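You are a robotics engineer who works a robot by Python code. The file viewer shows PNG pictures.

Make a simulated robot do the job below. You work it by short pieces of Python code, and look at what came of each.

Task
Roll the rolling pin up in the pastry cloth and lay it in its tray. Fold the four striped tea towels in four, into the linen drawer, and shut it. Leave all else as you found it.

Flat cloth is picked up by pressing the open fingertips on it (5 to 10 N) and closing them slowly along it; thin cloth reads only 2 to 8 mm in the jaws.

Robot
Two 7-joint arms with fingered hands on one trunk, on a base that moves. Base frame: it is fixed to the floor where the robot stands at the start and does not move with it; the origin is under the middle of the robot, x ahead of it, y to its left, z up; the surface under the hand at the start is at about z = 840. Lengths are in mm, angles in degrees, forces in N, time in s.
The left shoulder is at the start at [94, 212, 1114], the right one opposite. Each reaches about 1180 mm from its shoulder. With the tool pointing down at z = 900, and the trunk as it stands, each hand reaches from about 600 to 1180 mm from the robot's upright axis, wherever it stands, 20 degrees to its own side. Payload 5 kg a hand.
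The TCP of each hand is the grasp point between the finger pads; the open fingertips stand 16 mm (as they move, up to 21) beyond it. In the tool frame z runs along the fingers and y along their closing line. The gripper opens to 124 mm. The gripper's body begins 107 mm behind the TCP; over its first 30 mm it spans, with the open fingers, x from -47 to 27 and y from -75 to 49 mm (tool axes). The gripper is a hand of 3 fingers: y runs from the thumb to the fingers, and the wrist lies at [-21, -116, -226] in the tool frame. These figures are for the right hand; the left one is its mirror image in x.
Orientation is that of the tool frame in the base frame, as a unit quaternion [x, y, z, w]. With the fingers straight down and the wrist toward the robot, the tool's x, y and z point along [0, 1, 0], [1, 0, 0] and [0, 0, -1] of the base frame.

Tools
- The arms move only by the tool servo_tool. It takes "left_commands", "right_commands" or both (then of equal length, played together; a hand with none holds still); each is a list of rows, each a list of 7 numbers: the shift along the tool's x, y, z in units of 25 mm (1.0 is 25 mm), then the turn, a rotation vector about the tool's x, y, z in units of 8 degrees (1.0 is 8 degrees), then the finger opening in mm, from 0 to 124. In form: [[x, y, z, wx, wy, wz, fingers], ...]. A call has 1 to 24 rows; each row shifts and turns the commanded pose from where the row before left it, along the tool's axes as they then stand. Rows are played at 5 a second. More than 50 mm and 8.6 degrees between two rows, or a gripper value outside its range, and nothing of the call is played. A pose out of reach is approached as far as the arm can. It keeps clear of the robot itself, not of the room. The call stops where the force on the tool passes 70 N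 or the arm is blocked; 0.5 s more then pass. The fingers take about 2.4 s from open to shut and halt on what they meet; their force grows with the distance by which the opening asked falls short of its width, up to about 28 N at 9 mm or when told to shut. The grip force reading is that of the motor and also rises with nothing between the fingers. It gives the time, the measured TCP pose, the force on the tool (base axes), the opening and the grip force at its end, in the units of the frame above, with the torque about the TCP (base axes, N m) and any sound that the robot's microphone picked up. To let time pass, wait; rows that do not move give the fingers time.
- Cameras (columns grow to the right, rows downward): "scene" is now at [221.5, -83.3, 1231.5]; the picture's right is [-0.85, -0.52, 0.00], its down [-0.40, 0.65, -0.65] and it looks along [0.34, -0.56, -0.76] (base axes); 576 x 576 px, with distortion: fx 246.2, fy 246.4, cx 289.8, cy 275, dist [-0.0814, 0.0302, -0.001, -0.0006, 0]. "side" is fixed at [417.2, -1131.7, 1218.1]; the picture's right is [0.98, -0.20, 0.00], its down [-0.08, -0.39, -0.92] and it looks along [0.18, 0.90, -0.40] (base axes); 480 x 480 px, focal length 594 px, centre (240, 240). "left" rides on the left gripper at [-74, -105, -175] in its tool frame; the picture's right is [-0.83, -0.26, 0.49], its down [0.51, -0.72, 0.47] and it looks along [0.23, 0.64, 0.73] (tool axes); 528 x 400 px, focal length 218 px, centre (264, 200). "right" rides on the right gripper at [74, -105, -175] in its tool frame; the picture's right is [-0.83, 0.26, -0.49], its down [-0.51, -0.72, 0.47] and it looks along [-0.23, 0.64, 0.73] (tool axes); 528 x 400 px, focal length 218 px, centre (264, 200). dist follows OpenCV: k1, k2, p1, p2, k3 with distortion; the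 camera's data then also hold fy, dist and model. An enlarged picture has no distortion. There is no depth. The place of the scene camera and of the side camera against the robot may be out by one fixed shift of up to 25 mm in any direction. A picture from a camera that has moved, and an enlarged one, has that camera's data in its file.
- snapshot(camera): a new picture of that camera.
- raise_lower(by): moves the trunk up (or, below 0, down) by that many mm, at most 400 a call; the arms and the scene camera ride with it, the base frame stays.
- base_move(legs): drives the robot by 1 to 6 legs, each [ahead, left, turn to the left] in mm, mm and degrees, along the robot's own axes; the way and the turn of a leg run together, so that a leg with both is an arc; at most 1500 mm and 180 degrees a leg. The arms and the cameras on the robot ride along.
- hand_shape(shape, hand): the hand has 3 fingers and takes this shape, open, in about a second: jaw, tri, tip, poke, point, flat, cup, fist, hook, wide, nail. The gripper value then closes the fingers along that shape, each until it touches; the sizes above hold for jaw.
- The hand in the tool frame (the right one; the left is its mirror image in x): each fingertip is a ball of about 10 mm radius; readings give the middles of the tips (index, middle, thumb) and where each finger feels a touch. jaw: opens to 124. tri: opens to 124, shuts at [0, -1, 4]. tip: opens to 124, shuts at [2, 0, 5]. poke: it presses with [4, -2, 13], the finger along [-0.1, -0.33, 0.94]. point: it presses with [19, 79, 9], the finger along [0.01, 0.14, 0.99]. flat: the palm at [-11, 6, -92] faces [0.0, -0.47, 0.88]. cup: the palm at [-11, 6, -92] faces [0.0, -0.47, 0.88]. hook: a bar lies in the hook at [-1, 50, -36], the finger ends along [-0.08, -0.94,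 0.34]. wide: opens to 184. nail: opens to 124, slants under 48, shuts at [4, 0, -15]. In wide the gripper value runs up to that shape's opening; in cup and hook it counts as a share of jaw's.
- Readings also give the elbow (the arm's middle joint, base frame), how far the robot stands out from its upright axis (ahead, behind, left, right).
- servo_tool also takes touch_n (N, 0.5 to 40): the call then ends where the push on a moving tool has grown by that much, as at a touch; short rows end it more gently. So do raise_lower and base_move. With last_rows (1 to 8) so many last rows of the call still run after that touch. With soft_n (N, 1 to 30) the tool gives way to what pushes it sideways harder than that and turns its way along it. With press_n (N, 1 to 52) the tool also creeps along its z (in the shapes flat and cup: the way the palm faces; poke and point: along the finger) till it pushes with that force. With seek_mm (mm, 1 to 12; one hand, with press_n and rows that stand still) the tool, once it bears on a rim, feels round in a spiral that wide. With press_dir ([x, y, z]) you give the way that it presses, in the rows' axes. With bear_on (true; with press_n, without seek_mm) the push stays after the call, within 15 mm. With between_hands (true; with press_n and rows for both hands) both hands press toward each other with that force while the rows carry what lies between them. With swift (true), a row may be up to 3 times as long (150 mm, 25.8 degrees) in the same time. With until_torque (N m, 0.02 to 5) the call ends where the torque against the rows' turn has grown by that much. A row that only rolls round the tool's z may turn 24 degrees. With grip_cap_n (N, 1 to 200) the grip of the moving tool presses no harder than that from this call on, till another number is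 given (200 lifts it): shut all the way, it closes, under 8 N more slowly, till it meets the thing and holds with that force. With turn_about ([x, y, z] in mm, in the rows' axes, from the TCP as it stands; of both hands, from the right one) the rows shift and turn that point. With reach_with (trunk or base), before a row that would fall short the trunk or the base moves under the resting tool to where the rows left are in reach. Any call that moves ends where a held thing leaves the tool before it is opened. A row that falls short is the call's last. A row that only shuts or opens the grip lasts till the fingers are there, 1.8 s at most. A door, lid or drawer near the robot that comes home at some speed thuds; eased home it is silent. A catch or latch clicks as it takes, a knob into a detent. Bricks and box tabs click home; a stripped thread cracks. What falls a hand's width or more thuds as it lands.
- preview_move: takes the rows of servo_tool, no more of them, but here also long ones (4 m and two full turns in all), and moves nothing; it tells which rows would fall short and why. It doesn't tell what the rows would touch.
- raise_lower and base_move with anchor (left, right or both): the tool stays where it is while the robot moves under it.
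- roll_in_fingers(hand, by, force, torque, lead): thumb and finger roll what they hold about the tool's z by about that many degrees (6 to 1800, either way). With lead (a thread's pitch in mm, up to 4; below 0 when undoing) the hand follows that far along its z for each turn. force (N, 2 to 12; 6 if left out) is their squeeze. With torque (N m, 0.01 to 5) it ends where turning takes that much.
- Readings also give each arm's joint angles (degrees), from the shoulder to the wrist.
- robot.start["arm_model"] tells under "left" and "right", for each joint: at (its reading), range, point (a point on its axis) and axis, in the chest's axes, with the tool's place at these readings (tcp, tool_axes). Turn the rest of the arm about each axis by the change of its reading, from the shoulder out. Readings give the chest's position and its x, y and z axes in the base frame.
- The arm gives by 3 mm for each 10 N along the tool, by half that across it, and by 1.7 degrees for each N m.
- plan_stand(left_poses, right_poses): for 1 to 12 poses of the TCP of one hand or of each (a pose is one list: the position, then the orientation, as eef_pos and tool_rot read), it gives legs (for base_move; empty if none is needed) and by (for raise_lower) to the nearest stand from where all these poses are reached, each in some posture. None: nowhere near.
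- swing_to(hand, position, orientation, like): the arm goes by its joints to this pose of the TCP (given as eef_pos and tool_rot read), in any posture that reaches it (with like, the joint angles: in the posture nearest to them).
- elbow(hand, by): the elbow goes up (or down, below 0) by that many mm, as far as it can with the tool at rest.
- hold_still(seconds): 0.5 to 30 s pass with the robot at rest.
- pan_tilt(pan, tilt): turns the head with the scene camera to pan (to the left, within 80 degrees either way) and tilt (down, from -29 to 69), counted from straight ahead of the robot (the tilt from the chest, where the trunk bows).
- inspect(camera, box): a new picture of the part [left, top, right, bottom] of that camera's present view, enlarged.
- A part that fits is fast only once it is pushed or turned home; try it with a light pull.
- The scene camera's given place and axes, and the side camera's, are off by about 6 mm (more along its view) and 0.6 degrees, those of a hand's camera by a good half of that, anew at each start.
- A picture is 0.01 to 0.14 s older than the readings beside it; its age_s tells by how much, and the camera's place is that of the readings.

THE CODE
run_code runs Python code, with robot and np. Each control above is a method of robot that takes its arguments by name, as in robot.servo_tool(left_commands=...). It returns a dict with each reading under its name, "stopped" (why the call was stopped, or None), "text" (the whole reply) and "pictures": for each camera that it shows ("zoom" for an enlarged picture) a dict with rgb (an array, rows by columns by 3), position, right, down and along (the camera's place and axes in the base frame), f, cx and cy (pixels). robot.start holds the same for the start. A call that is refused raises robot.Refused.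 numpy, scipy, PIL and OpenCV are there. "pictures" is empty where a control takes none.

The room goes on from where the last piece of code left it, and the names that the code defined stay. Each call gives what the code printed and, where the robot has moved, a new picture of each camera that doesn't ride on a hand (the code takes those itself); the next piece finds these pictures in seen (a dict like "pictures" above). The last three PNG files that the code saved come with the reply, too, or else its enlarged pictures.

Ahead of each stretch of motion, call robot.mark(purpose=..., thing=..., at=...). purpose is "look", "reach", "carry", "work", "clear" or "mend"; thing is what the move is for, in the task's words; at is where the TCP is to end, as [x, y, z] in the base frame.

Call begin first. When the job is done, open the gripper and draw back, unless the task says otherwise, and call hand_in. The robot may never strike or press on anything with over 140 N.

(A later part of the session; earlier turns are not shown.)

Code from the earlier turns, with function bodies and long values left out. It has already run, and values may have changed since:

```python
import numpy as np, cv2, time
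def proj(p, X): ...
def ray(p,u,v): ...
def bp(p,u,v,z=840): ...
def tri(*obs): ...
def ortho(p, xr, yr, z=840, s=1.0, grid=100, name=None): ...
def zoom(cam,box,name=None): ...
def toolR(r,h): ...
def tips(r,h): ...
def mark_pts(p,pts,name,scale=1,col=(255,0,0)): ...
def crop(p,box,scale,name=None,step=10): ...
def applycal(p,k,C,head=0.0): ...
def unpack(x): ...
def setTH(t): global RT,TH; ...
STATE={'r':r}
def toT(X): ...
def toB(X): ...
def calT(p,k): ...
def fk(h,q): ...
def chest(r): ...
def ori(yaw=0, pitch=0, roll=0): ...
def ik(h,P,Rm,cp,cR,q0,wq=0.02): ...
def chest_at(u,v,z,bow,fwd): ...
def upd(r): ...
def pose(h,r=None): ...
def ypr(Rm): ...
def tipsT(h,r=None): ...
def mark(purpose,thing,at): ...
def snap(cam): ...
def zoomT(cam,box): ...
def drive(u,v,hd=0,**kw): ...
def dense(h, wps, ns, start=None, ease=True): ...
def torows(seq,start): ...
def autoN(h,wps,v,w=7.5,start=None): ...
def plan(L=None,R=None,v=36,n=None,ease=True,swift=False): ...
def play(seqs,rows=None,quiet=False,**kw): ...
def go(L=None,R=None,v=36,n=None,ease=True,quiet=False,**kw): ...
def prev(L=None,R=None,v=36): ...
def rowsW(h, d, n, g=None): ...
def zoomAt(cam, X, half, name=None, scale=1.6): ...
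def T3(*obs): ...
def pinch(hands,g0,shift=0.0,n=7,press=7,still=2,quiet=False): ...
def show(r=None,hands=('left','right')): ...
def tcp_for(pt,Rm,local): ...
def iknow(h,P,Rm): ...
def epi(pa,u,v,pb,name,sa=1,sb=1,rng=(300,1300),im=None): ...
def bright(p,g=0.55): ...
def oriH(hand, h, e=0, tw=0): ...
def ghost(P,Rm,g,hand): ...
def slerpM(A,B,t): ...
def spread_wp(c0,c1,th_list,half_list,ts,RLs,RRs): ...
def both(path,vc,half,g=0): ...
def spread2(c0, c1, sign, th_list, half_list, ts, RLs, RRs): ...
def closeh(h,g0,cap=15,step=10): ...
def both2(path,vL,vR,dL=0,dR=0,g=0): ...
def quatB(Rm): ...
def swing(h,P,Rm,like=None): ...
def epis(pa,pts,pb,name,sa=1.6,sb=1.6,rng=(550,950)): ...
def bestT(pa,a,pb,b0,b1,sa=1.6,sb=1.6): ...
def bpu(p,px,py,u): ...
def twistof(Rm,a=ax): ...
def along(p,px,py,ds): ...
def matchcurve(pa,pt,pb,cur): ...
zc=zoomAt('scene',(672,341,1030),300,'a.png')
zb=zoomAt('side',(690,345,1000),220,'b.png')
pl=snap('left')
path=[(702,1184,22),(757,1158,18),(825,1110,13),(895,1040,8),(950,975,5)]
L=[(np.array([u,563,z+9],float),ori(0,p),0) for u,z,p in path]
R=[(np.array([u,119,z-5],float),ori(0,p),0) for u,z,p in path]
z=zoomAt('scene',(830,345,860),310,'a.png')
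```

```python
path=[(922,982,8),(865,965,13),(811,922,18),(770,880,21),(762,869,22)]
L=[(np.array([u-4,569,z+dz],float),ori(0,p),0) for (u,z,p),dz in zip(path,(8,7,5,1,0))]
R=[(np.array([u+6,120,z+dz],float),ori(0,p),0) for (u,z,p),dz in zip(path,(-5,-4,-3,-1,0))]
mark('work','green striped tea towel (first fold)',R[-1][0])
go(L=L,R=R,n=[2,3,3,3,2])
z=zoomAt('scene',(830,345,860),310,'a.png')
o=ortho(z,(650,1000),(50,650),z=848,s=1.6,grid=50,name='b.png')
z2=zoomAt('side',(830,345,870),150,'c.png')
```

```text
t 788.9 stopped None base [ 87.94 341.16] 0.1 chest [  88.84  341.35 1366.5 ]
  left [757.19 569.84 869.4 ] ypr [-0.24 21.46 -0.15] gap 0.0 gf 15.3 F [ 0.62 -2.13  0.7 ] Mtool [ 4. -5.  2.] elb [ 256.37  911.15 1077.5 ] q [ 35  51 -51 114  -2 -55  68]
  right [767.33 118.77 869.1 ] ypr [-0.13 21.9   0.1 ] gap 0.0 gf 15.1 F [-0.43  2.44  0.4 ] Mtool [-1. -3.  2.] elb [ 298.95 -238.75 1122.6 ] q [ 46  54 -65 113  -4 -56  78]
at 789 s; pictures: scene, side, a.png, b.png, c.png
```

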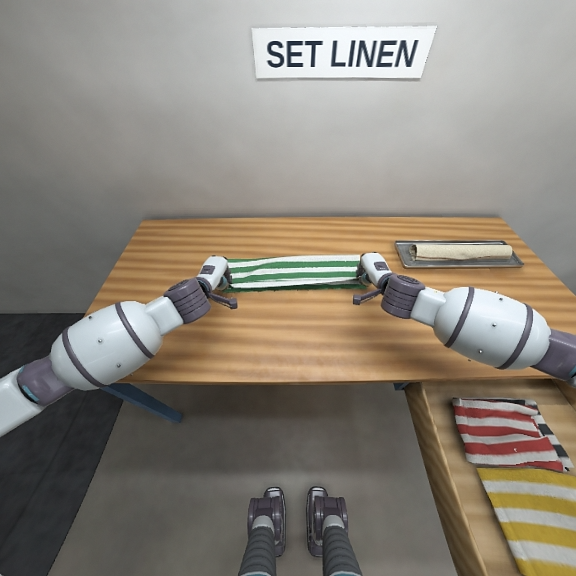

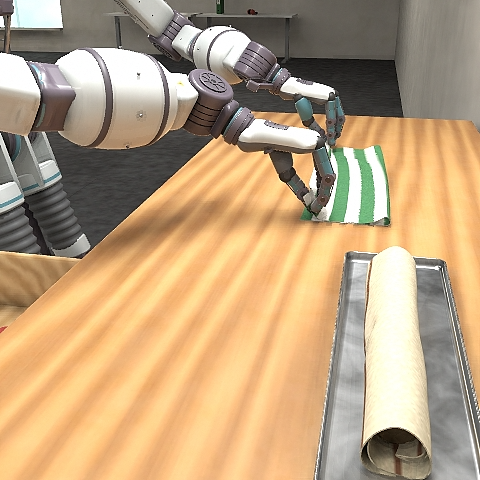

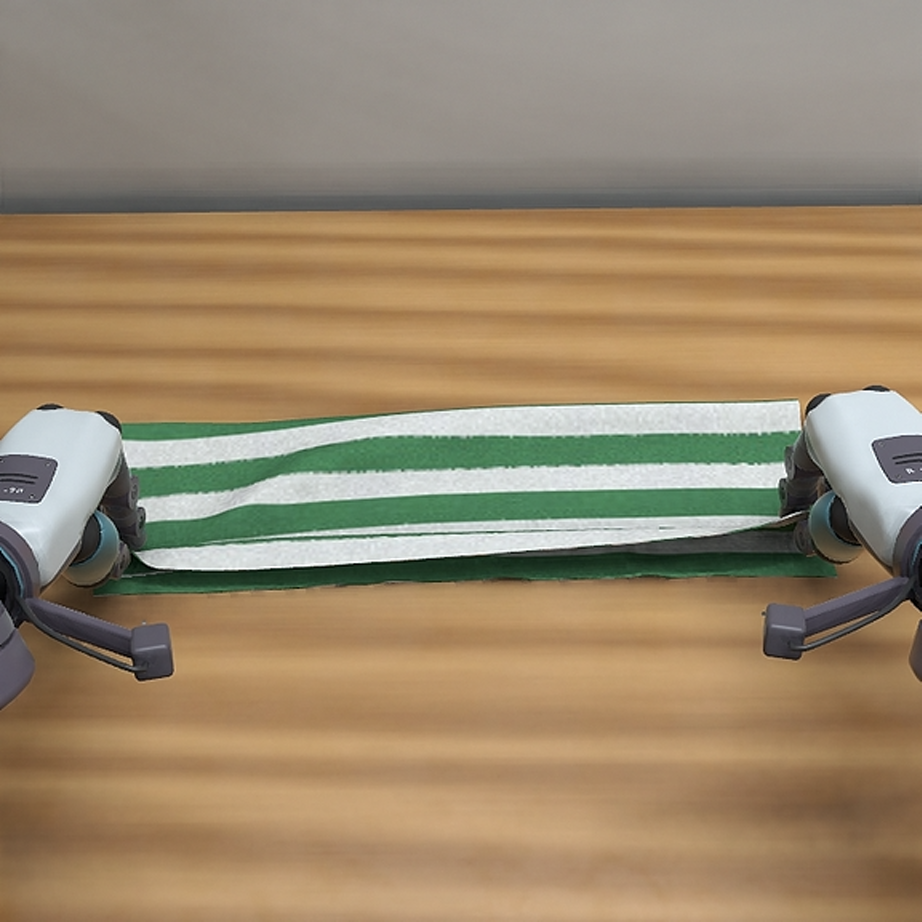

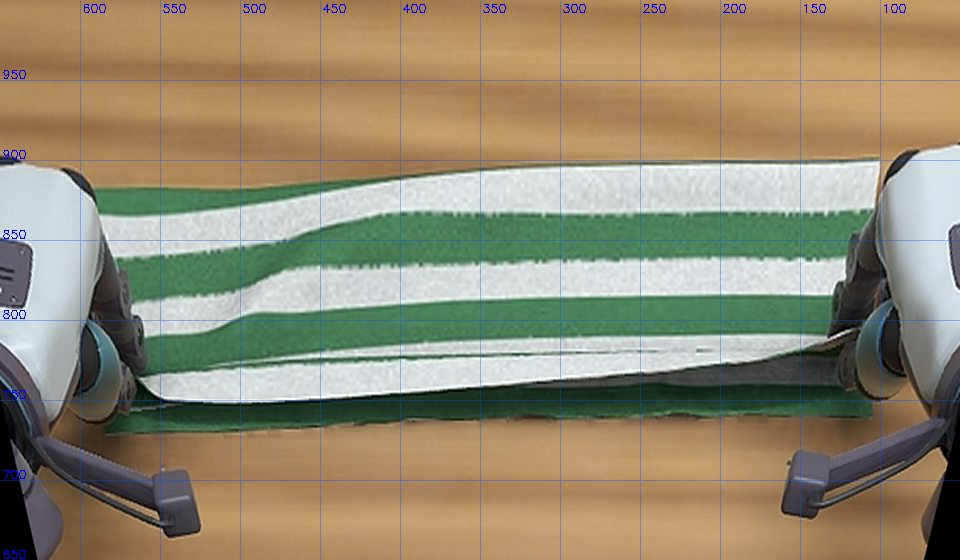

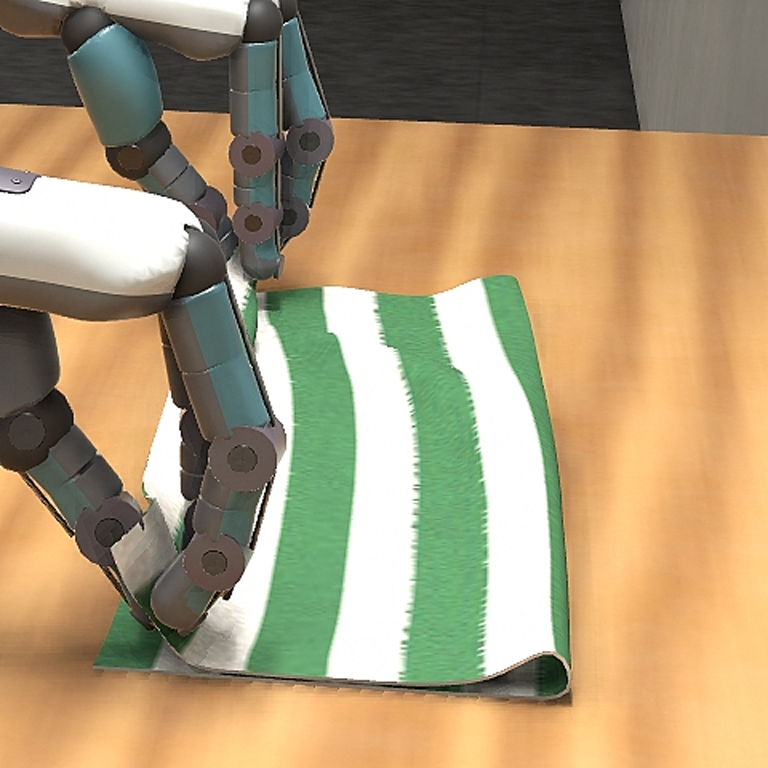

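```python
mark('mend','green striped tea towel (set the first fold on the middle)',(786,120,869))
up=[(778,895,21),(830,942,16),(895,965,10),(945,962,6)]
L=[(np.array([u,567,z+2],float),ori(0,p),0) for u,z,p in up]
R=[(np.array([u,121,z],float),ori(0,p),0) for u,z,p in up]
go(L=L,R=R,n=[3,3,3,3],quiet=True)
z=zoomAt('scene',(830,345,860),310,None)
o=ortho(z,(650,1000),(50,650),z=843,s=1.6,grid=50,name='a.png')
dn=[(915,963,8),(872,948,13),(828,914,18),(794,880,21),(785,869,22)]
L=[(np.array([u-2,567,z+1],float),ori(0,p),0) for u,z,p in dn]
R=[(np.array([u+1,121,z],float),ori(0,p),0) for u,z,p in dn]
go(L=L,R=R,n=[2,3,3,3,2])
z=zoomAt('scene',(830,345,860),310,None)
o=ortho(z,(650,1000),(50,650),z=845,s=1.6,grid=50,name='b.png')
z2=zoomAt('side',(830,345,870),150,'c.png')
```

```text
t 796.2 stopped None base [ 87.94 341.16] 0.1 chest [  88.8   341.44 1366.6 ]
  left [782.27 567.11 870.5 ] ypr [-0.15 21.71  0.23] gap 0.0 gf 15.3 F [ 0.43 -0.47  0.2 ] Mtool [ 1.  0. -2.] elb [ 277.16  894.68 1070.3 ] q [ 37  49 -51 111  -2 -54  66]
  right [786.19 123.12 869.1 ] ypr [-0.25 21.97  0.22] gap 0.0 gf 14.6 F [ 0.39 -0.38 -1.2 ] Mtool [2. 1. 1.] elb [ 313.97 -231.18 1118.1 ] q [ 48  52 -66 110  -3 -55  77]
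at 796 s; pictures: scene, side, a.png, b.png, c.png
```

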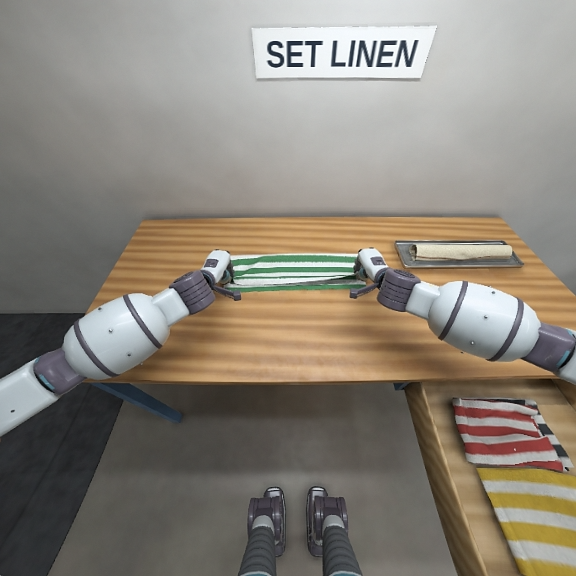

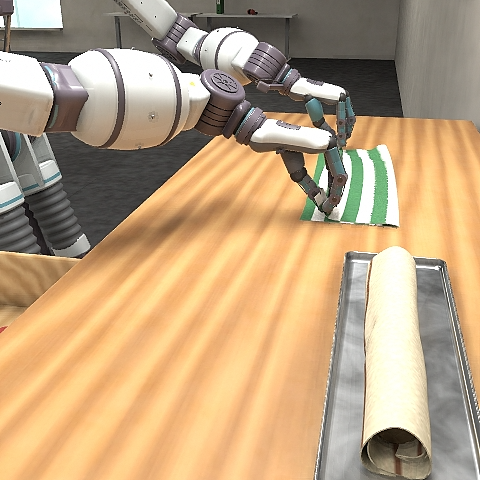

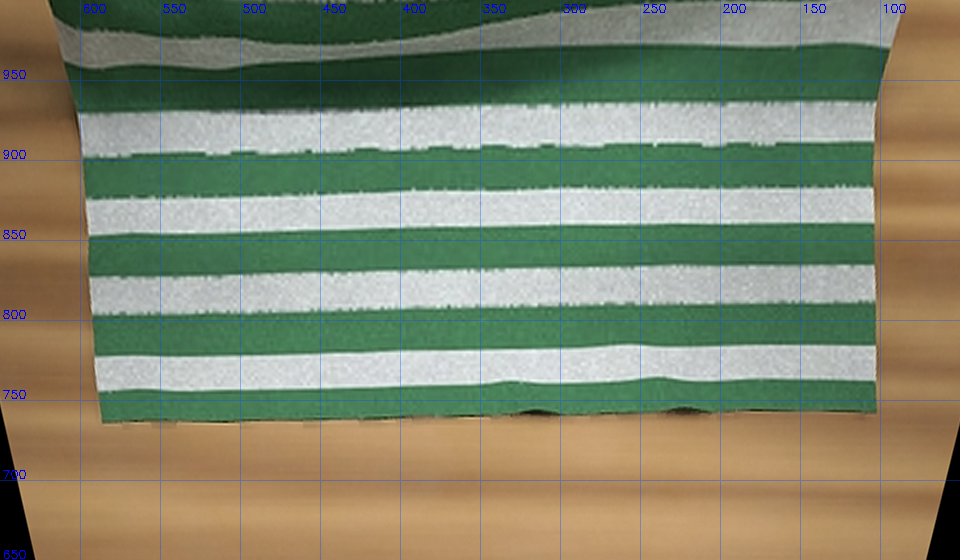

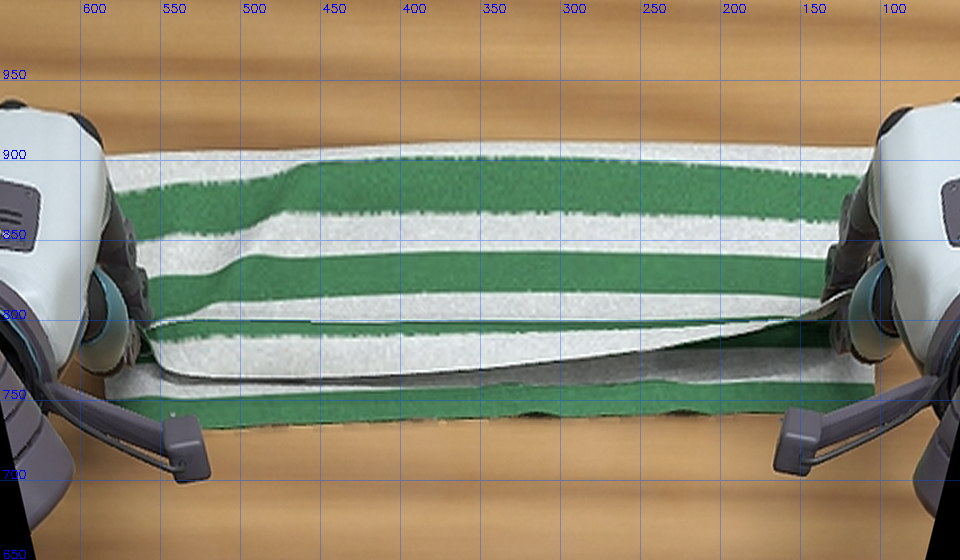

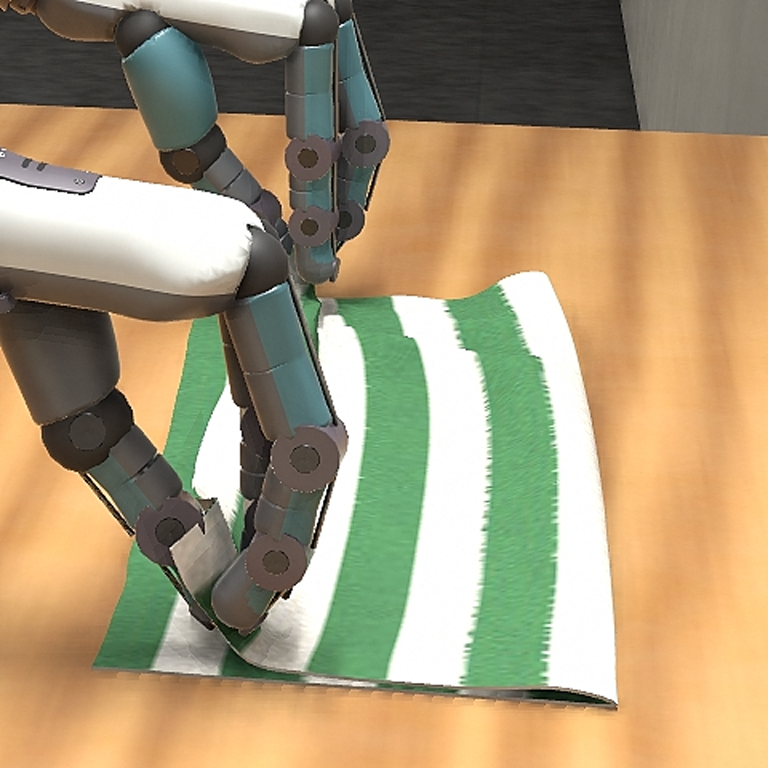

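```python
mark('clear','green striped tea towel',(760,121,950))
def rel(u,v,sg):
    return [(np.array([u,v,869.]),ori(0,22),14),(np.array([u-3,v,870.]),ori(0,22),27),(np.array([u-20,v,886.]),ori(0,22),38),(np.array([u-28,v+sg*6,950.]),ori(-sg*6,19),44)]
go(L=rel(783,567,1),R=rel(786,121,-1),n=[2,2,2,3])
z=zoomAt('scene',(830,345,860),310,'a.png')
o=ortho(z,(650,1000),(50,650),z=845,s=1.6,grid=50,name='b.png')
```

```text
t 799.2 stopped None base [ 87.94 341.16] 0.1 chest [  90.5   341.32 1366.4 ]
  left [754.38 570.24 947.8 ] ypr [-5.99 19.08 -0.12] gap 42.0 gf 0.0 F [0.74 0.55 0.8 ] Mtool [ 1. -2. -2.] elb [ 274.38  937.56 1125.4 ] q [ 42  57 -50 120  12 -56  60]
  right [759.14 113.81 949.9 ] ypr [ 5.9  18.74 -0.23] gap 44.9 gf 0.1 F [ 0.55  0.24 -0.4 ] Mtool [ 5.  2. -1.] elb [ 303.54 -267.24 1174.5 ] q [ 54  60 -66 119  12 -55  68]
at 799 s; pictures: scene, side, a.png, b.png
```

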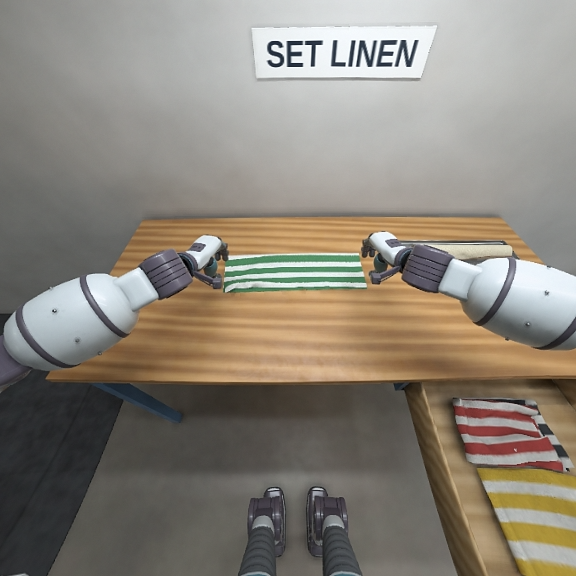

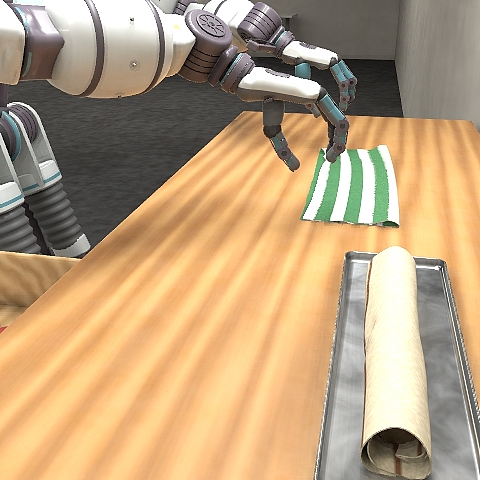

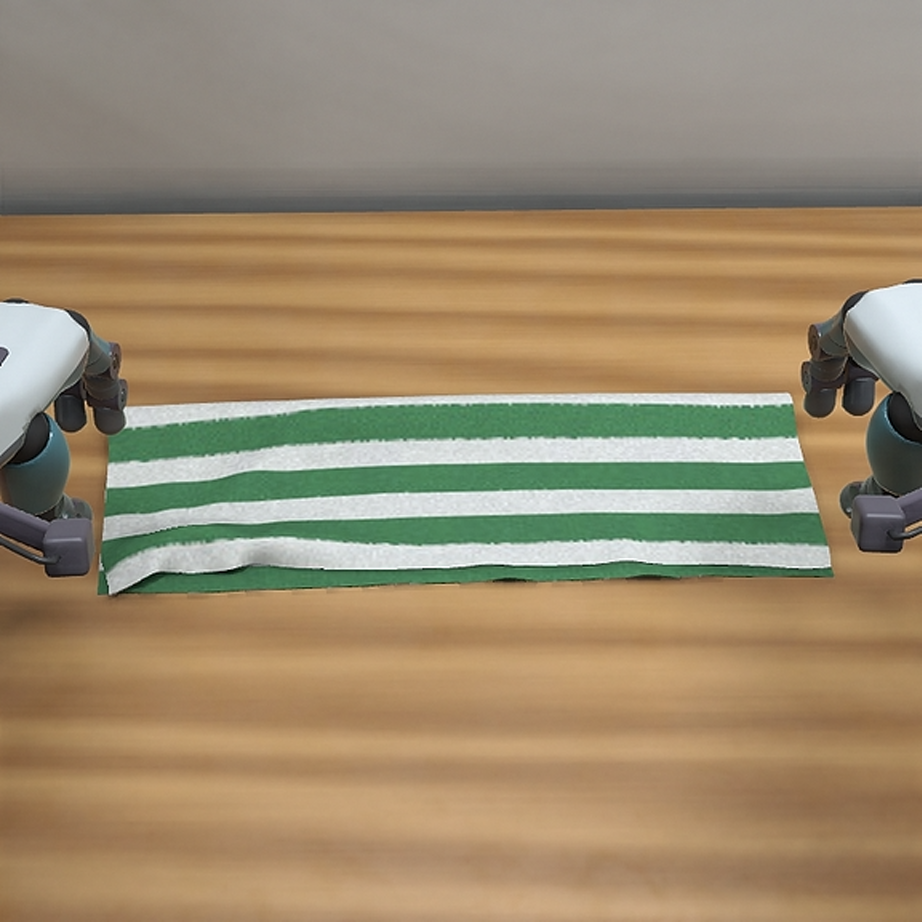

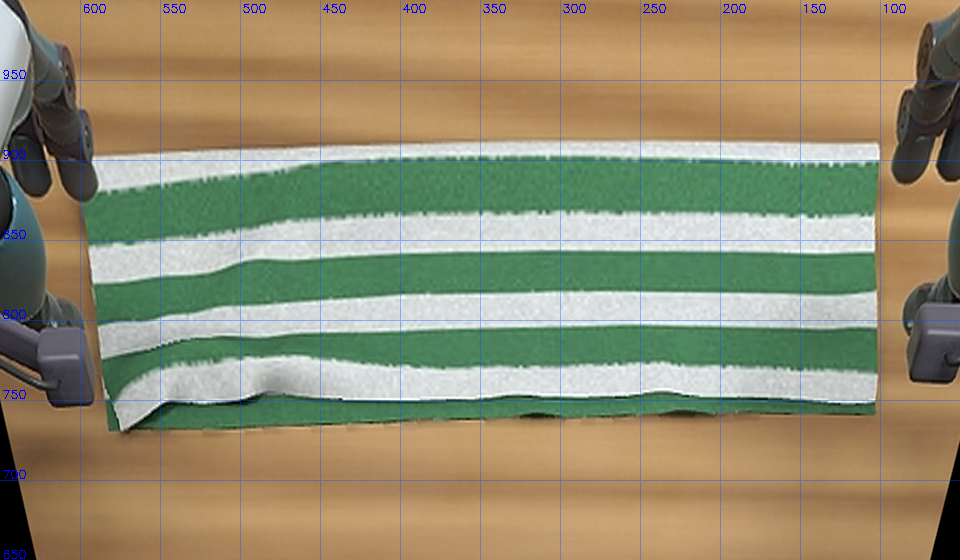

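```python
R=[(np.array([780,215,960.]),ori(45,10),70),(np.array([818,337,925.]),ori(86,1),90),(np.array([821,344,895.]),ori(90,0),90),(np.array([821,344,863.]),ori(90,0),90)]
L=[(np.array([745,600,985.]),ori(-12,20),48),(np.array([740,628,1010.]),ori(-18,20),52),(np.array([738,638,1018.]),ori(-20,20),54),(np.array([738,640,1020.]),ori(-20,20),54)]
prev(L=L,R=R)
mark('reach','middle of the green striped tea towel',(821,344,863))
go(L=L,R=R,n=[6,6,2,4])
r=pinch(['right'],90,n=12,press=7,still=3)
print(r['right_fingertips'])
zz=zoomAt('right',(821,344,850),140,'b.png')
z=zoomAt('scene',(830,345,860),300,'a.png')
```

```text
every row is in reach
t 803.2 stopped None base [ 87.94 341.16] 0.1 chest [  90.05  341.34 1366.3 ]
  left [ 739.25  643.08 1020.3 ] ypr [-19.62  20.01   0.2 ] gap 52.3 gf 0.1 F [ 0.03 -0.31 -0.2 ] Mtool [2. 1. 4.] elb [ 225.71 1003.35 1236.7 ] q [ 47  73 -51 121  36 -36  43]
  right [818.99 344.49 864.  ] ypr [89.99  0.5  -0.13] gap 87.8 gf 0.1 F [0.6  0.38 0.  ] Mtool [ 2. -3. -2.] elb [ 517.36  -57.11 1187.4 ] q [ 77  27 -84  72 103 -54 -58]
t 808.9 stopped None base [ 87.94 341.16] 0.1 chest [  89.83  341.35 1365.7 ]
  right [821.02 345.84 856.2 ] ypr [90.46  0.52 -0.24] gap 12.9 gf 14.7 F [-0.65  0.48  7.6 ] Mtool [-4.  6. -2.] elb [ 520.1   -51.73 1179.8 ] q [ 76  27 -84  71 102 -54 -59]
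    left_mean force [-0.08, -0.04, -0.12]
    right_mean force [-0.12, 0.37, 6.17]
    right_touch [[13.4, 14.8, 16.2], None, None]
[[8.8, 13.7, 4.3], [-15.9, 14.4, 3.5], [1.5, -8.7, 0.4]]
at 809 s; pictures: scene, side, b.png, a.png
```

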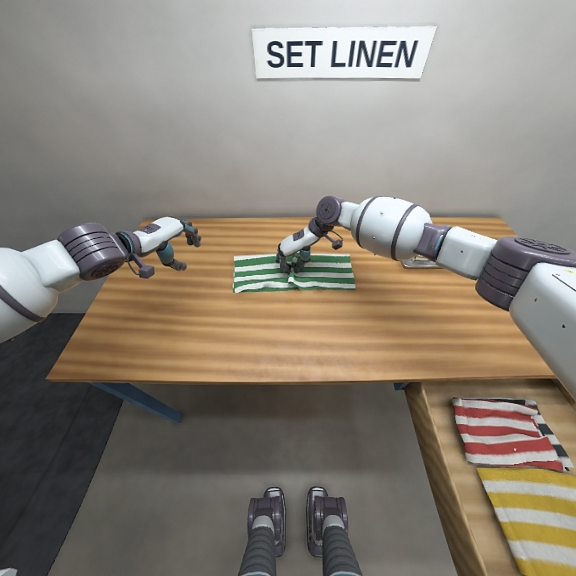

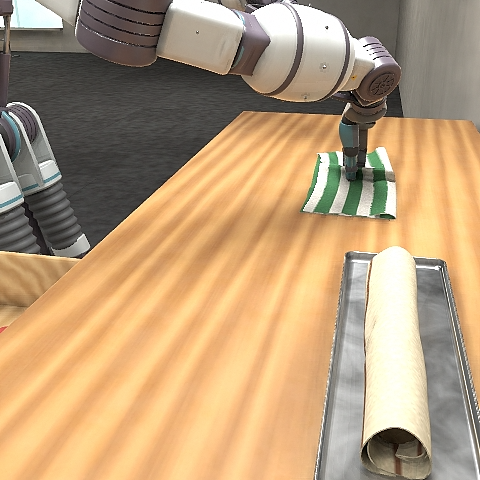

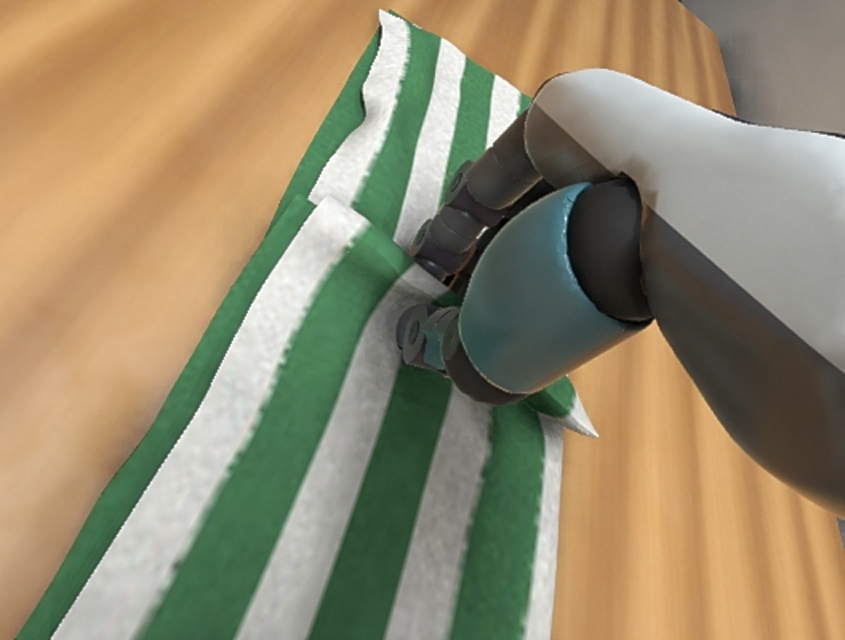

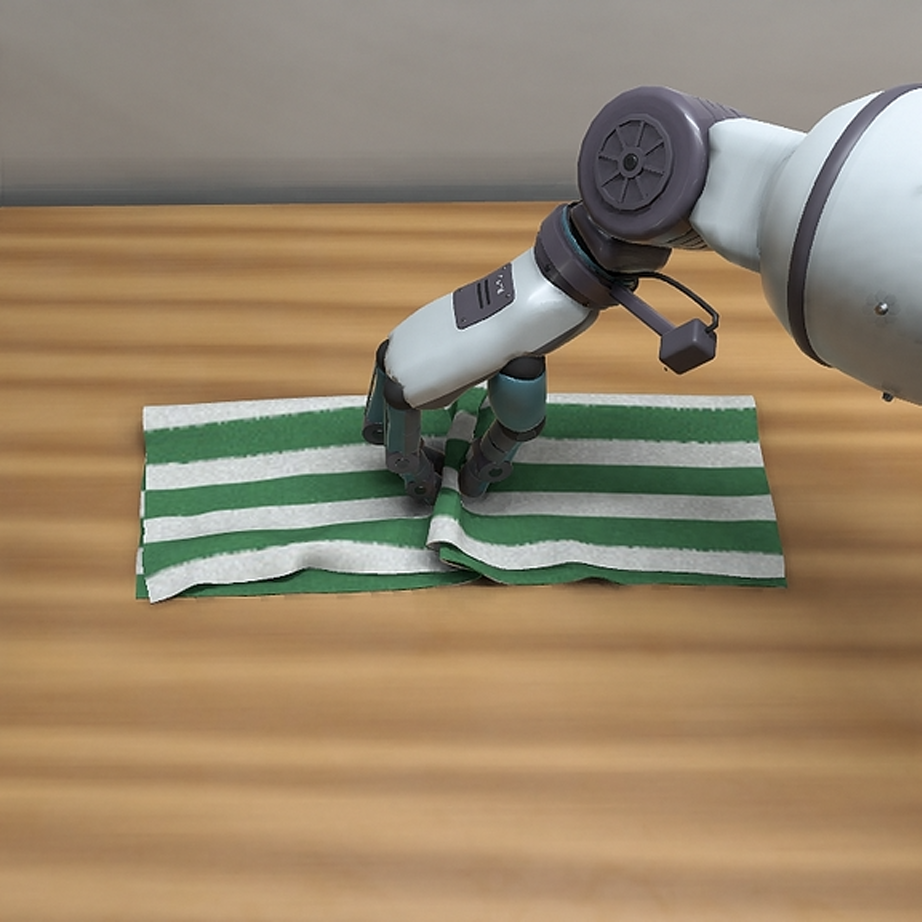

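```python
mark('work','green striped tea towel (second fold)',(812,338,1120))
go(R=[(np.array([821,345,900.]),ori(90,0),0),(np.array([819,344,1010.]),ori(90,0),0),(np.array([812,338,1125.]),ori(90,0),0)],n=[4,5,6])
upd(robot.hold_still(seconds=0.6))
z=zoomAt('scene',(812,338,1000),190,'a.png')
z2=zoomAt('side',(812,338,1000),190,'b.png')
z3=zoomAt('left',(812,338,1000),170,'c.png')
```

```text
t 812.4 stopped None base [ 87.94 341.16] 0.1 chest [  90.62  342.03 1367.  ]
  right [ 813.02  337.24 1122.1 ] ypr [89.87 -0.14  0.09] gap 10.5 gf 15.0 F [-0.27 -0.12 -0.9 ] Mtool [ 1. -1.  0.] elb [ 533.95  -98.32 1310.5 ] q [ 93  33 -79  85 107 -67 -42]
at 815 s; pictures: scene, side, a.png, b.png, c.png
```

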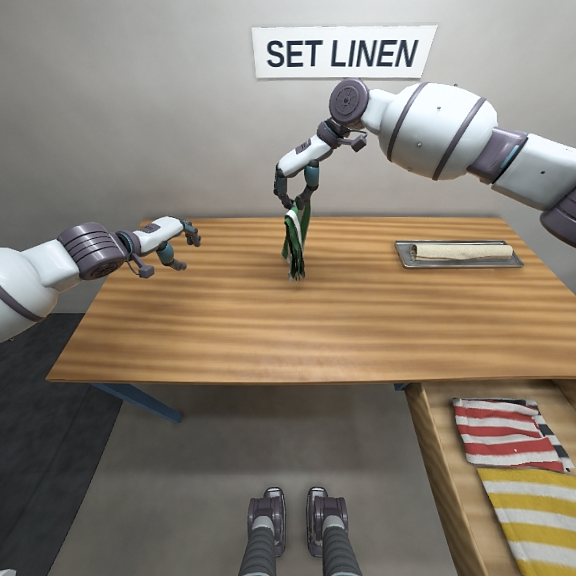

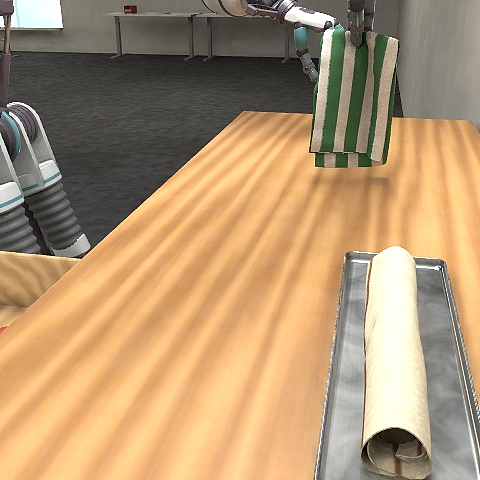

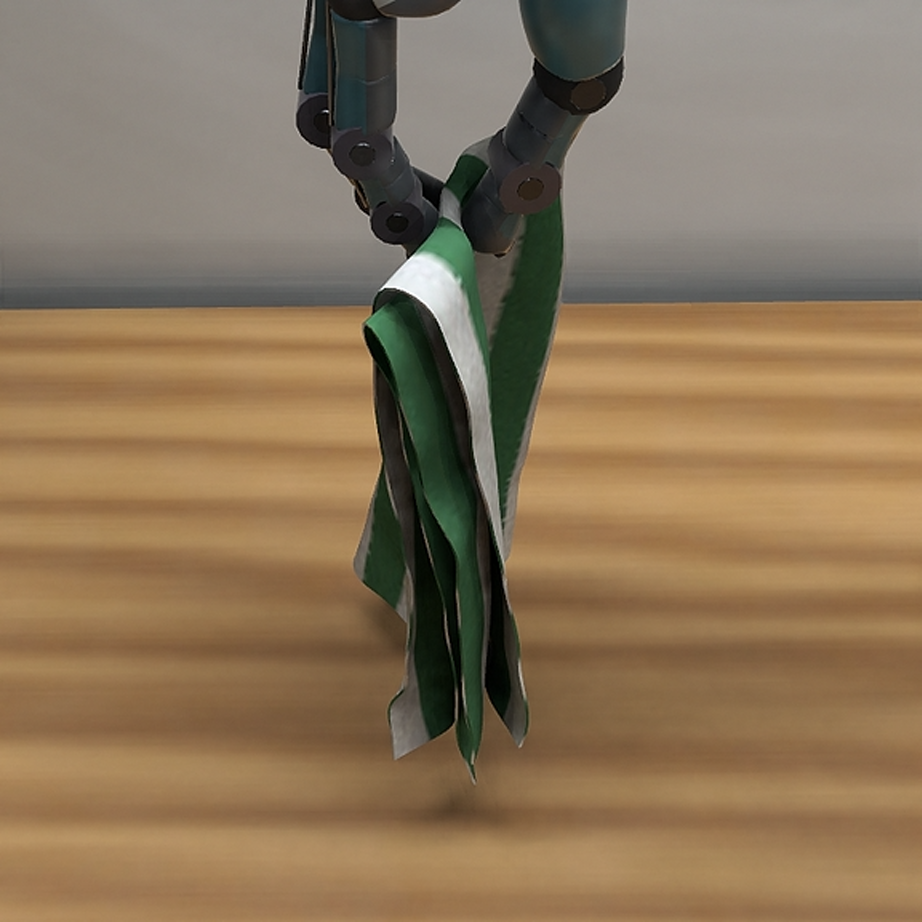

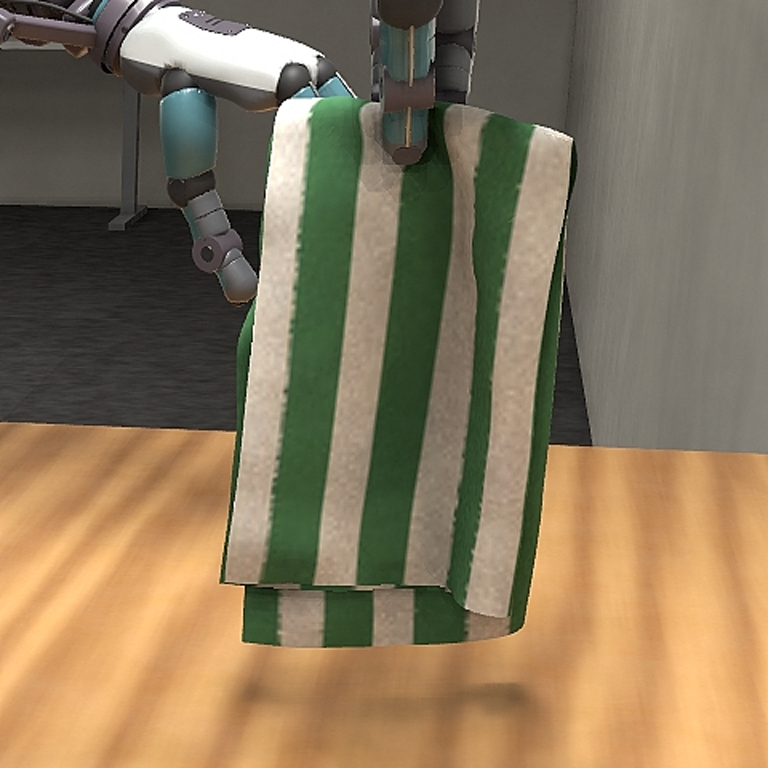

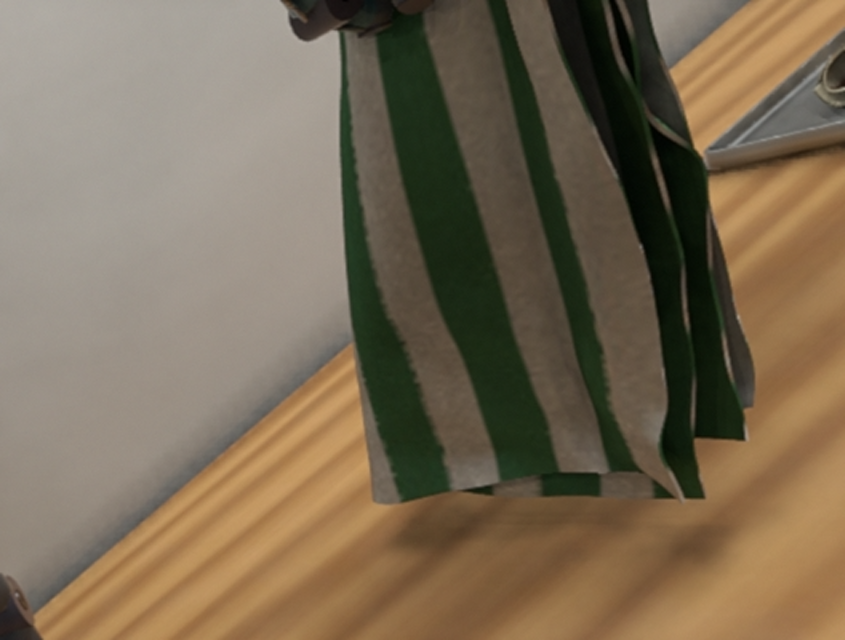

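```python
print('finger inner',T3((z2,1.6,243,641),(z3,1.6,705,498)))
print('thumb inner',T3((z2,1.6,222,582),(z3,1.6,746,440)),T3((z,1.6,475,782),(z3,1.6,746,440)))
print('thumb outer',T3((z,1.6,521,748),(z3,1.6,752,406)))
print('finger outer',T3((z,1.6,396,759),(z3,1.6,683,501)))
print('finger far',T3((z,1.6,355,568),(z3,1.6,375,501)),T3((z2,1.6,520,633),(z3,1.6,375,501)))
R=[(np.array([680,70,1135.]),ori(90,0),0),(np.array([470,-150,1140.]),ori(90,0),0),(np.array([260,-310,1100.]),ori(90,-3),0),(np.array([165,-405,975.]),ori(90,-5),0)]
prev(R=R)
cp,cR=chest(STATE['r']); q=np.array(STATE['r']['right_joint angles'])
for P_,R_,g in R:
    q,err,pts=ik('right',P_,R_,cp,cR,q); print(np.round(q),round(err,1),np.round(pts[3]))
```

```text
finger inner (array([747.8 , 332.36, 866.48]), array([1.3, 1.3]))
thumb inner (array([734.92, 328.15, 897.95]), array([2.4, 2.4])) (array([726.88, 334.1 , 900.37]), array([3., 3.]))
thumb outer (array([738.07, 314.1 , 904.13]), array([0.5, 0.5]))
finger outer (array([733.16, 368.83, 899.95]), array([2.6, 2.6]))
finger far (array([874.52, 390.49, 884.03]), array([2.6, 2.6])) (array([891.91, 377.19, 869.25]), array([2.8, 2.8]))
every row is in reach
[ 90.  66. -76. 105. 116. -72. -55.] 0.0 [ 335. -292. 1327.]
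[ 91. 101. -81. 116. 128. -79. -79.] 0.0 [  56. -346. 1379.]
[  91.  126.  -90.  113.  125.  -89. -106.] 0.0 [-134. -280. 1407.]
[  93.  127. -107.   99.  119.  -84. -127.] 0.0 [-149. -272. 1388.]
at 815 s; pictures: scene, side
```

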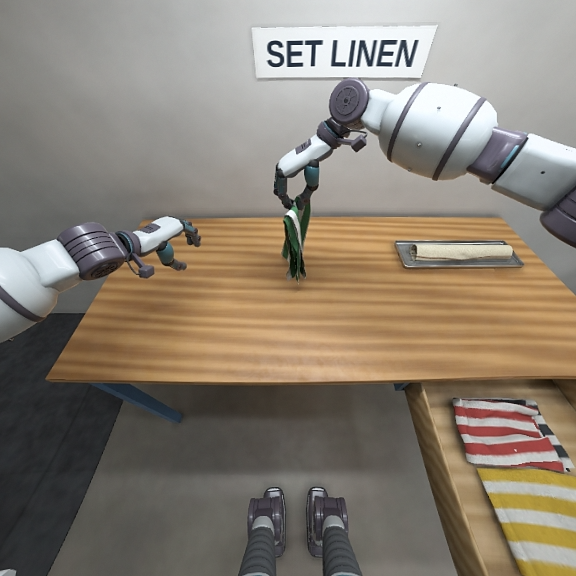

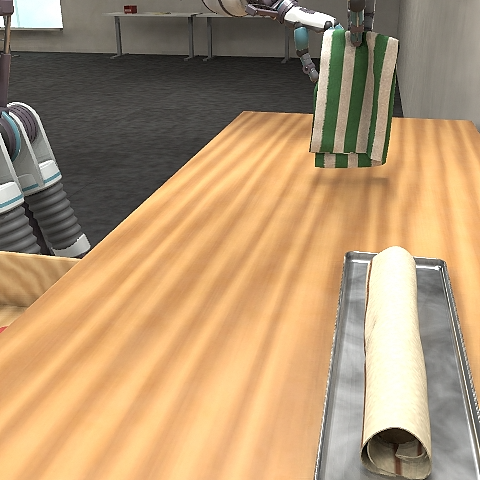

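```python
mark('carry','green striped tea towel to the linen drawer',(166,-160,723))
R=[(np.array([680,70,1138.]),ori(90,0),0),(np.array([470,-150,1142.]),ori(90,0),0),(np.array([260,-310,1105.]),ori(90,-3),0),(np.array([166,-400,978.]),ori(90,-5),0)]
go(R=R,n=[9,9,8,7])
upd(robot.hold_still(seconds=0.6))
za=zoomAt('scene',(200,-280,720),200,'a.png')
zb=zoomAt('right',(166,-360,740),210,'b.png')
```

```text
t 822.7 stopped None base [ 87.94 341.16] 0.1 chest [  91.32  342.67 1366.8 ]
  right [ 164.08 -398.52  978.2 ] ypr [89.86 -4.95  0.11] gap 10.1 gf 14.9 F [-0.44  0.24  0.  ] Mtool [ 1.  0. -1.] elb [-144.31 -273.55 1410.6 ] q [  88  127 -106  100  122  -81 -127]
at 824 s; pictures: scene, side, a.png, b.png
```

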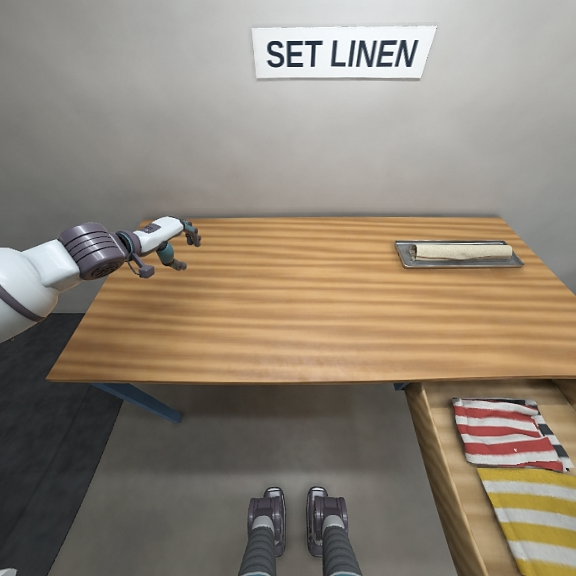

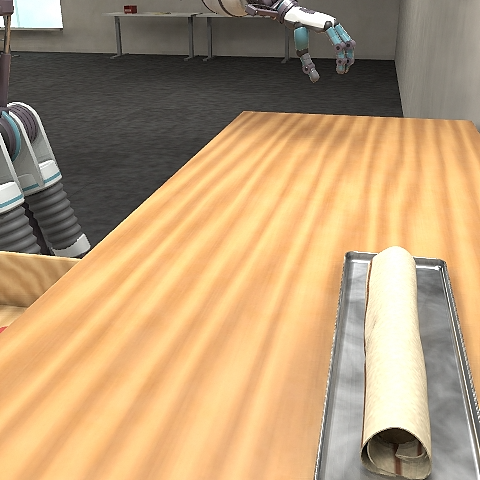

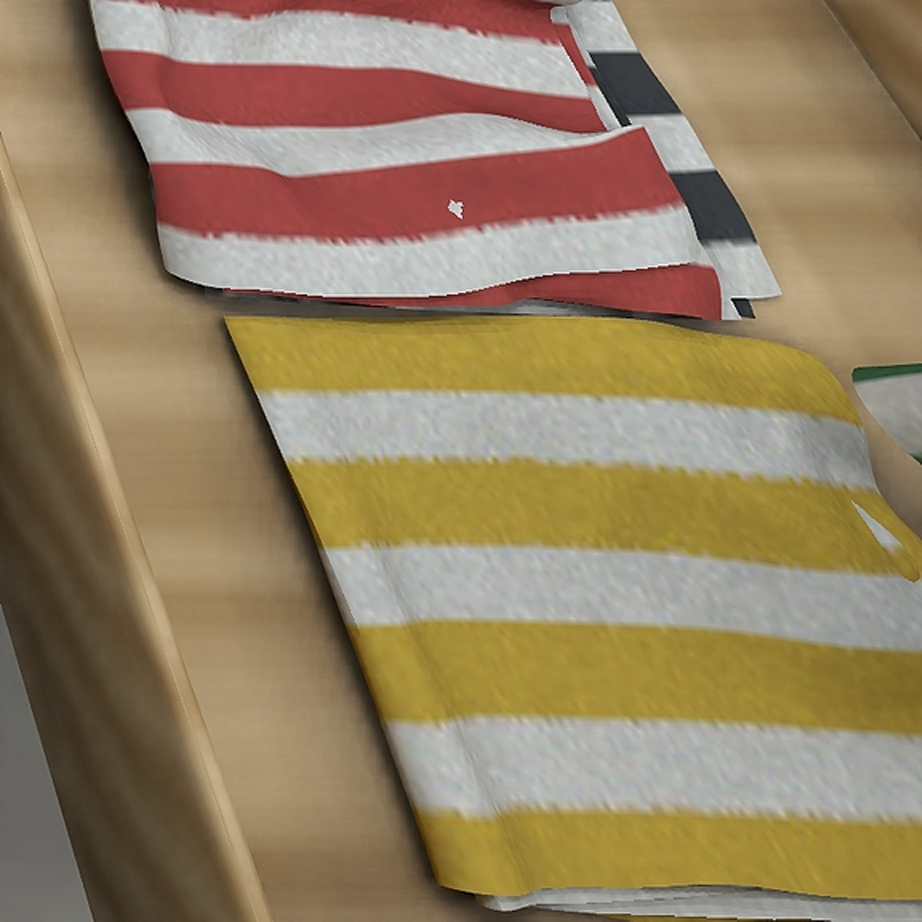

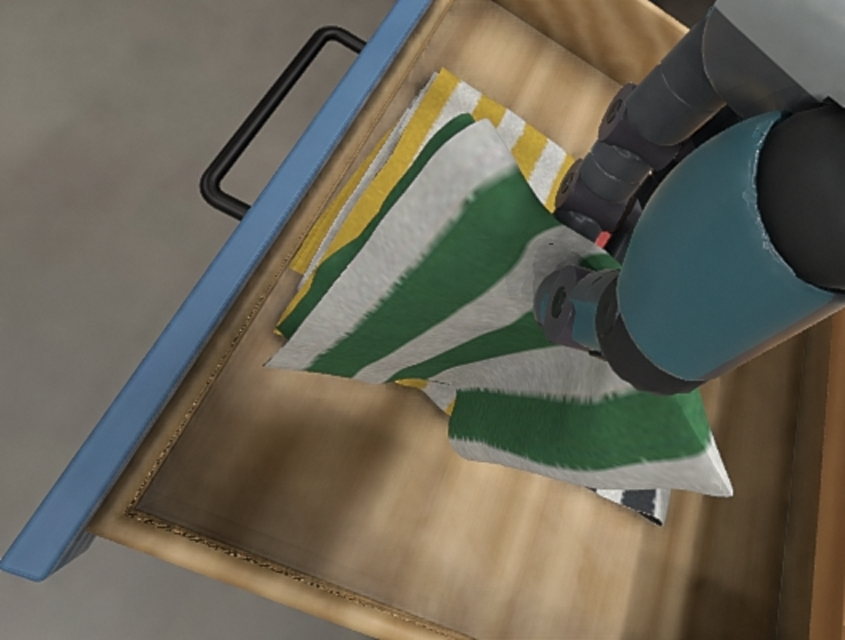

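```python
path=[(167,-391,964,-5),(168,-378,945,-5),(168,-360,914,-6),(168,-325,876,-8),(168,-270,824,-10),(168,-212,768,-13),(168,-171,732,-15),(168,-158,722,-16)]
R=[(np.array([u,v,z],float),ori(90,p),0) for u,v,z,p in path]
prev(R=R)
go(R=R,n=[2,2,2,3,4,4,3,2])
za=zoomAt('scene',(190,-260,720),200,'a.png')
zb=zoomAt('right',(166,-220,700),170,'b.png')
```

```text
every row is in reach
t 830.2 stopped None base [ 87.94 341.16] 0.1 chest [  90.43  340.74 1366.7 ]
  right [ 168.13 -158.08  720.8 ] ypr [ 89.97 -16.22  -0.04] gap 10.0 gf 14.8 F [ 0.24  0.44 -0.6 ] Mtool [ 1. -1.  1.] elb [  61.93 -346.36 1369.8 ] q [  66   99 -129  120   80  -17  -79]
at 830 s; pictures: scene, side, a.png, b.png
```

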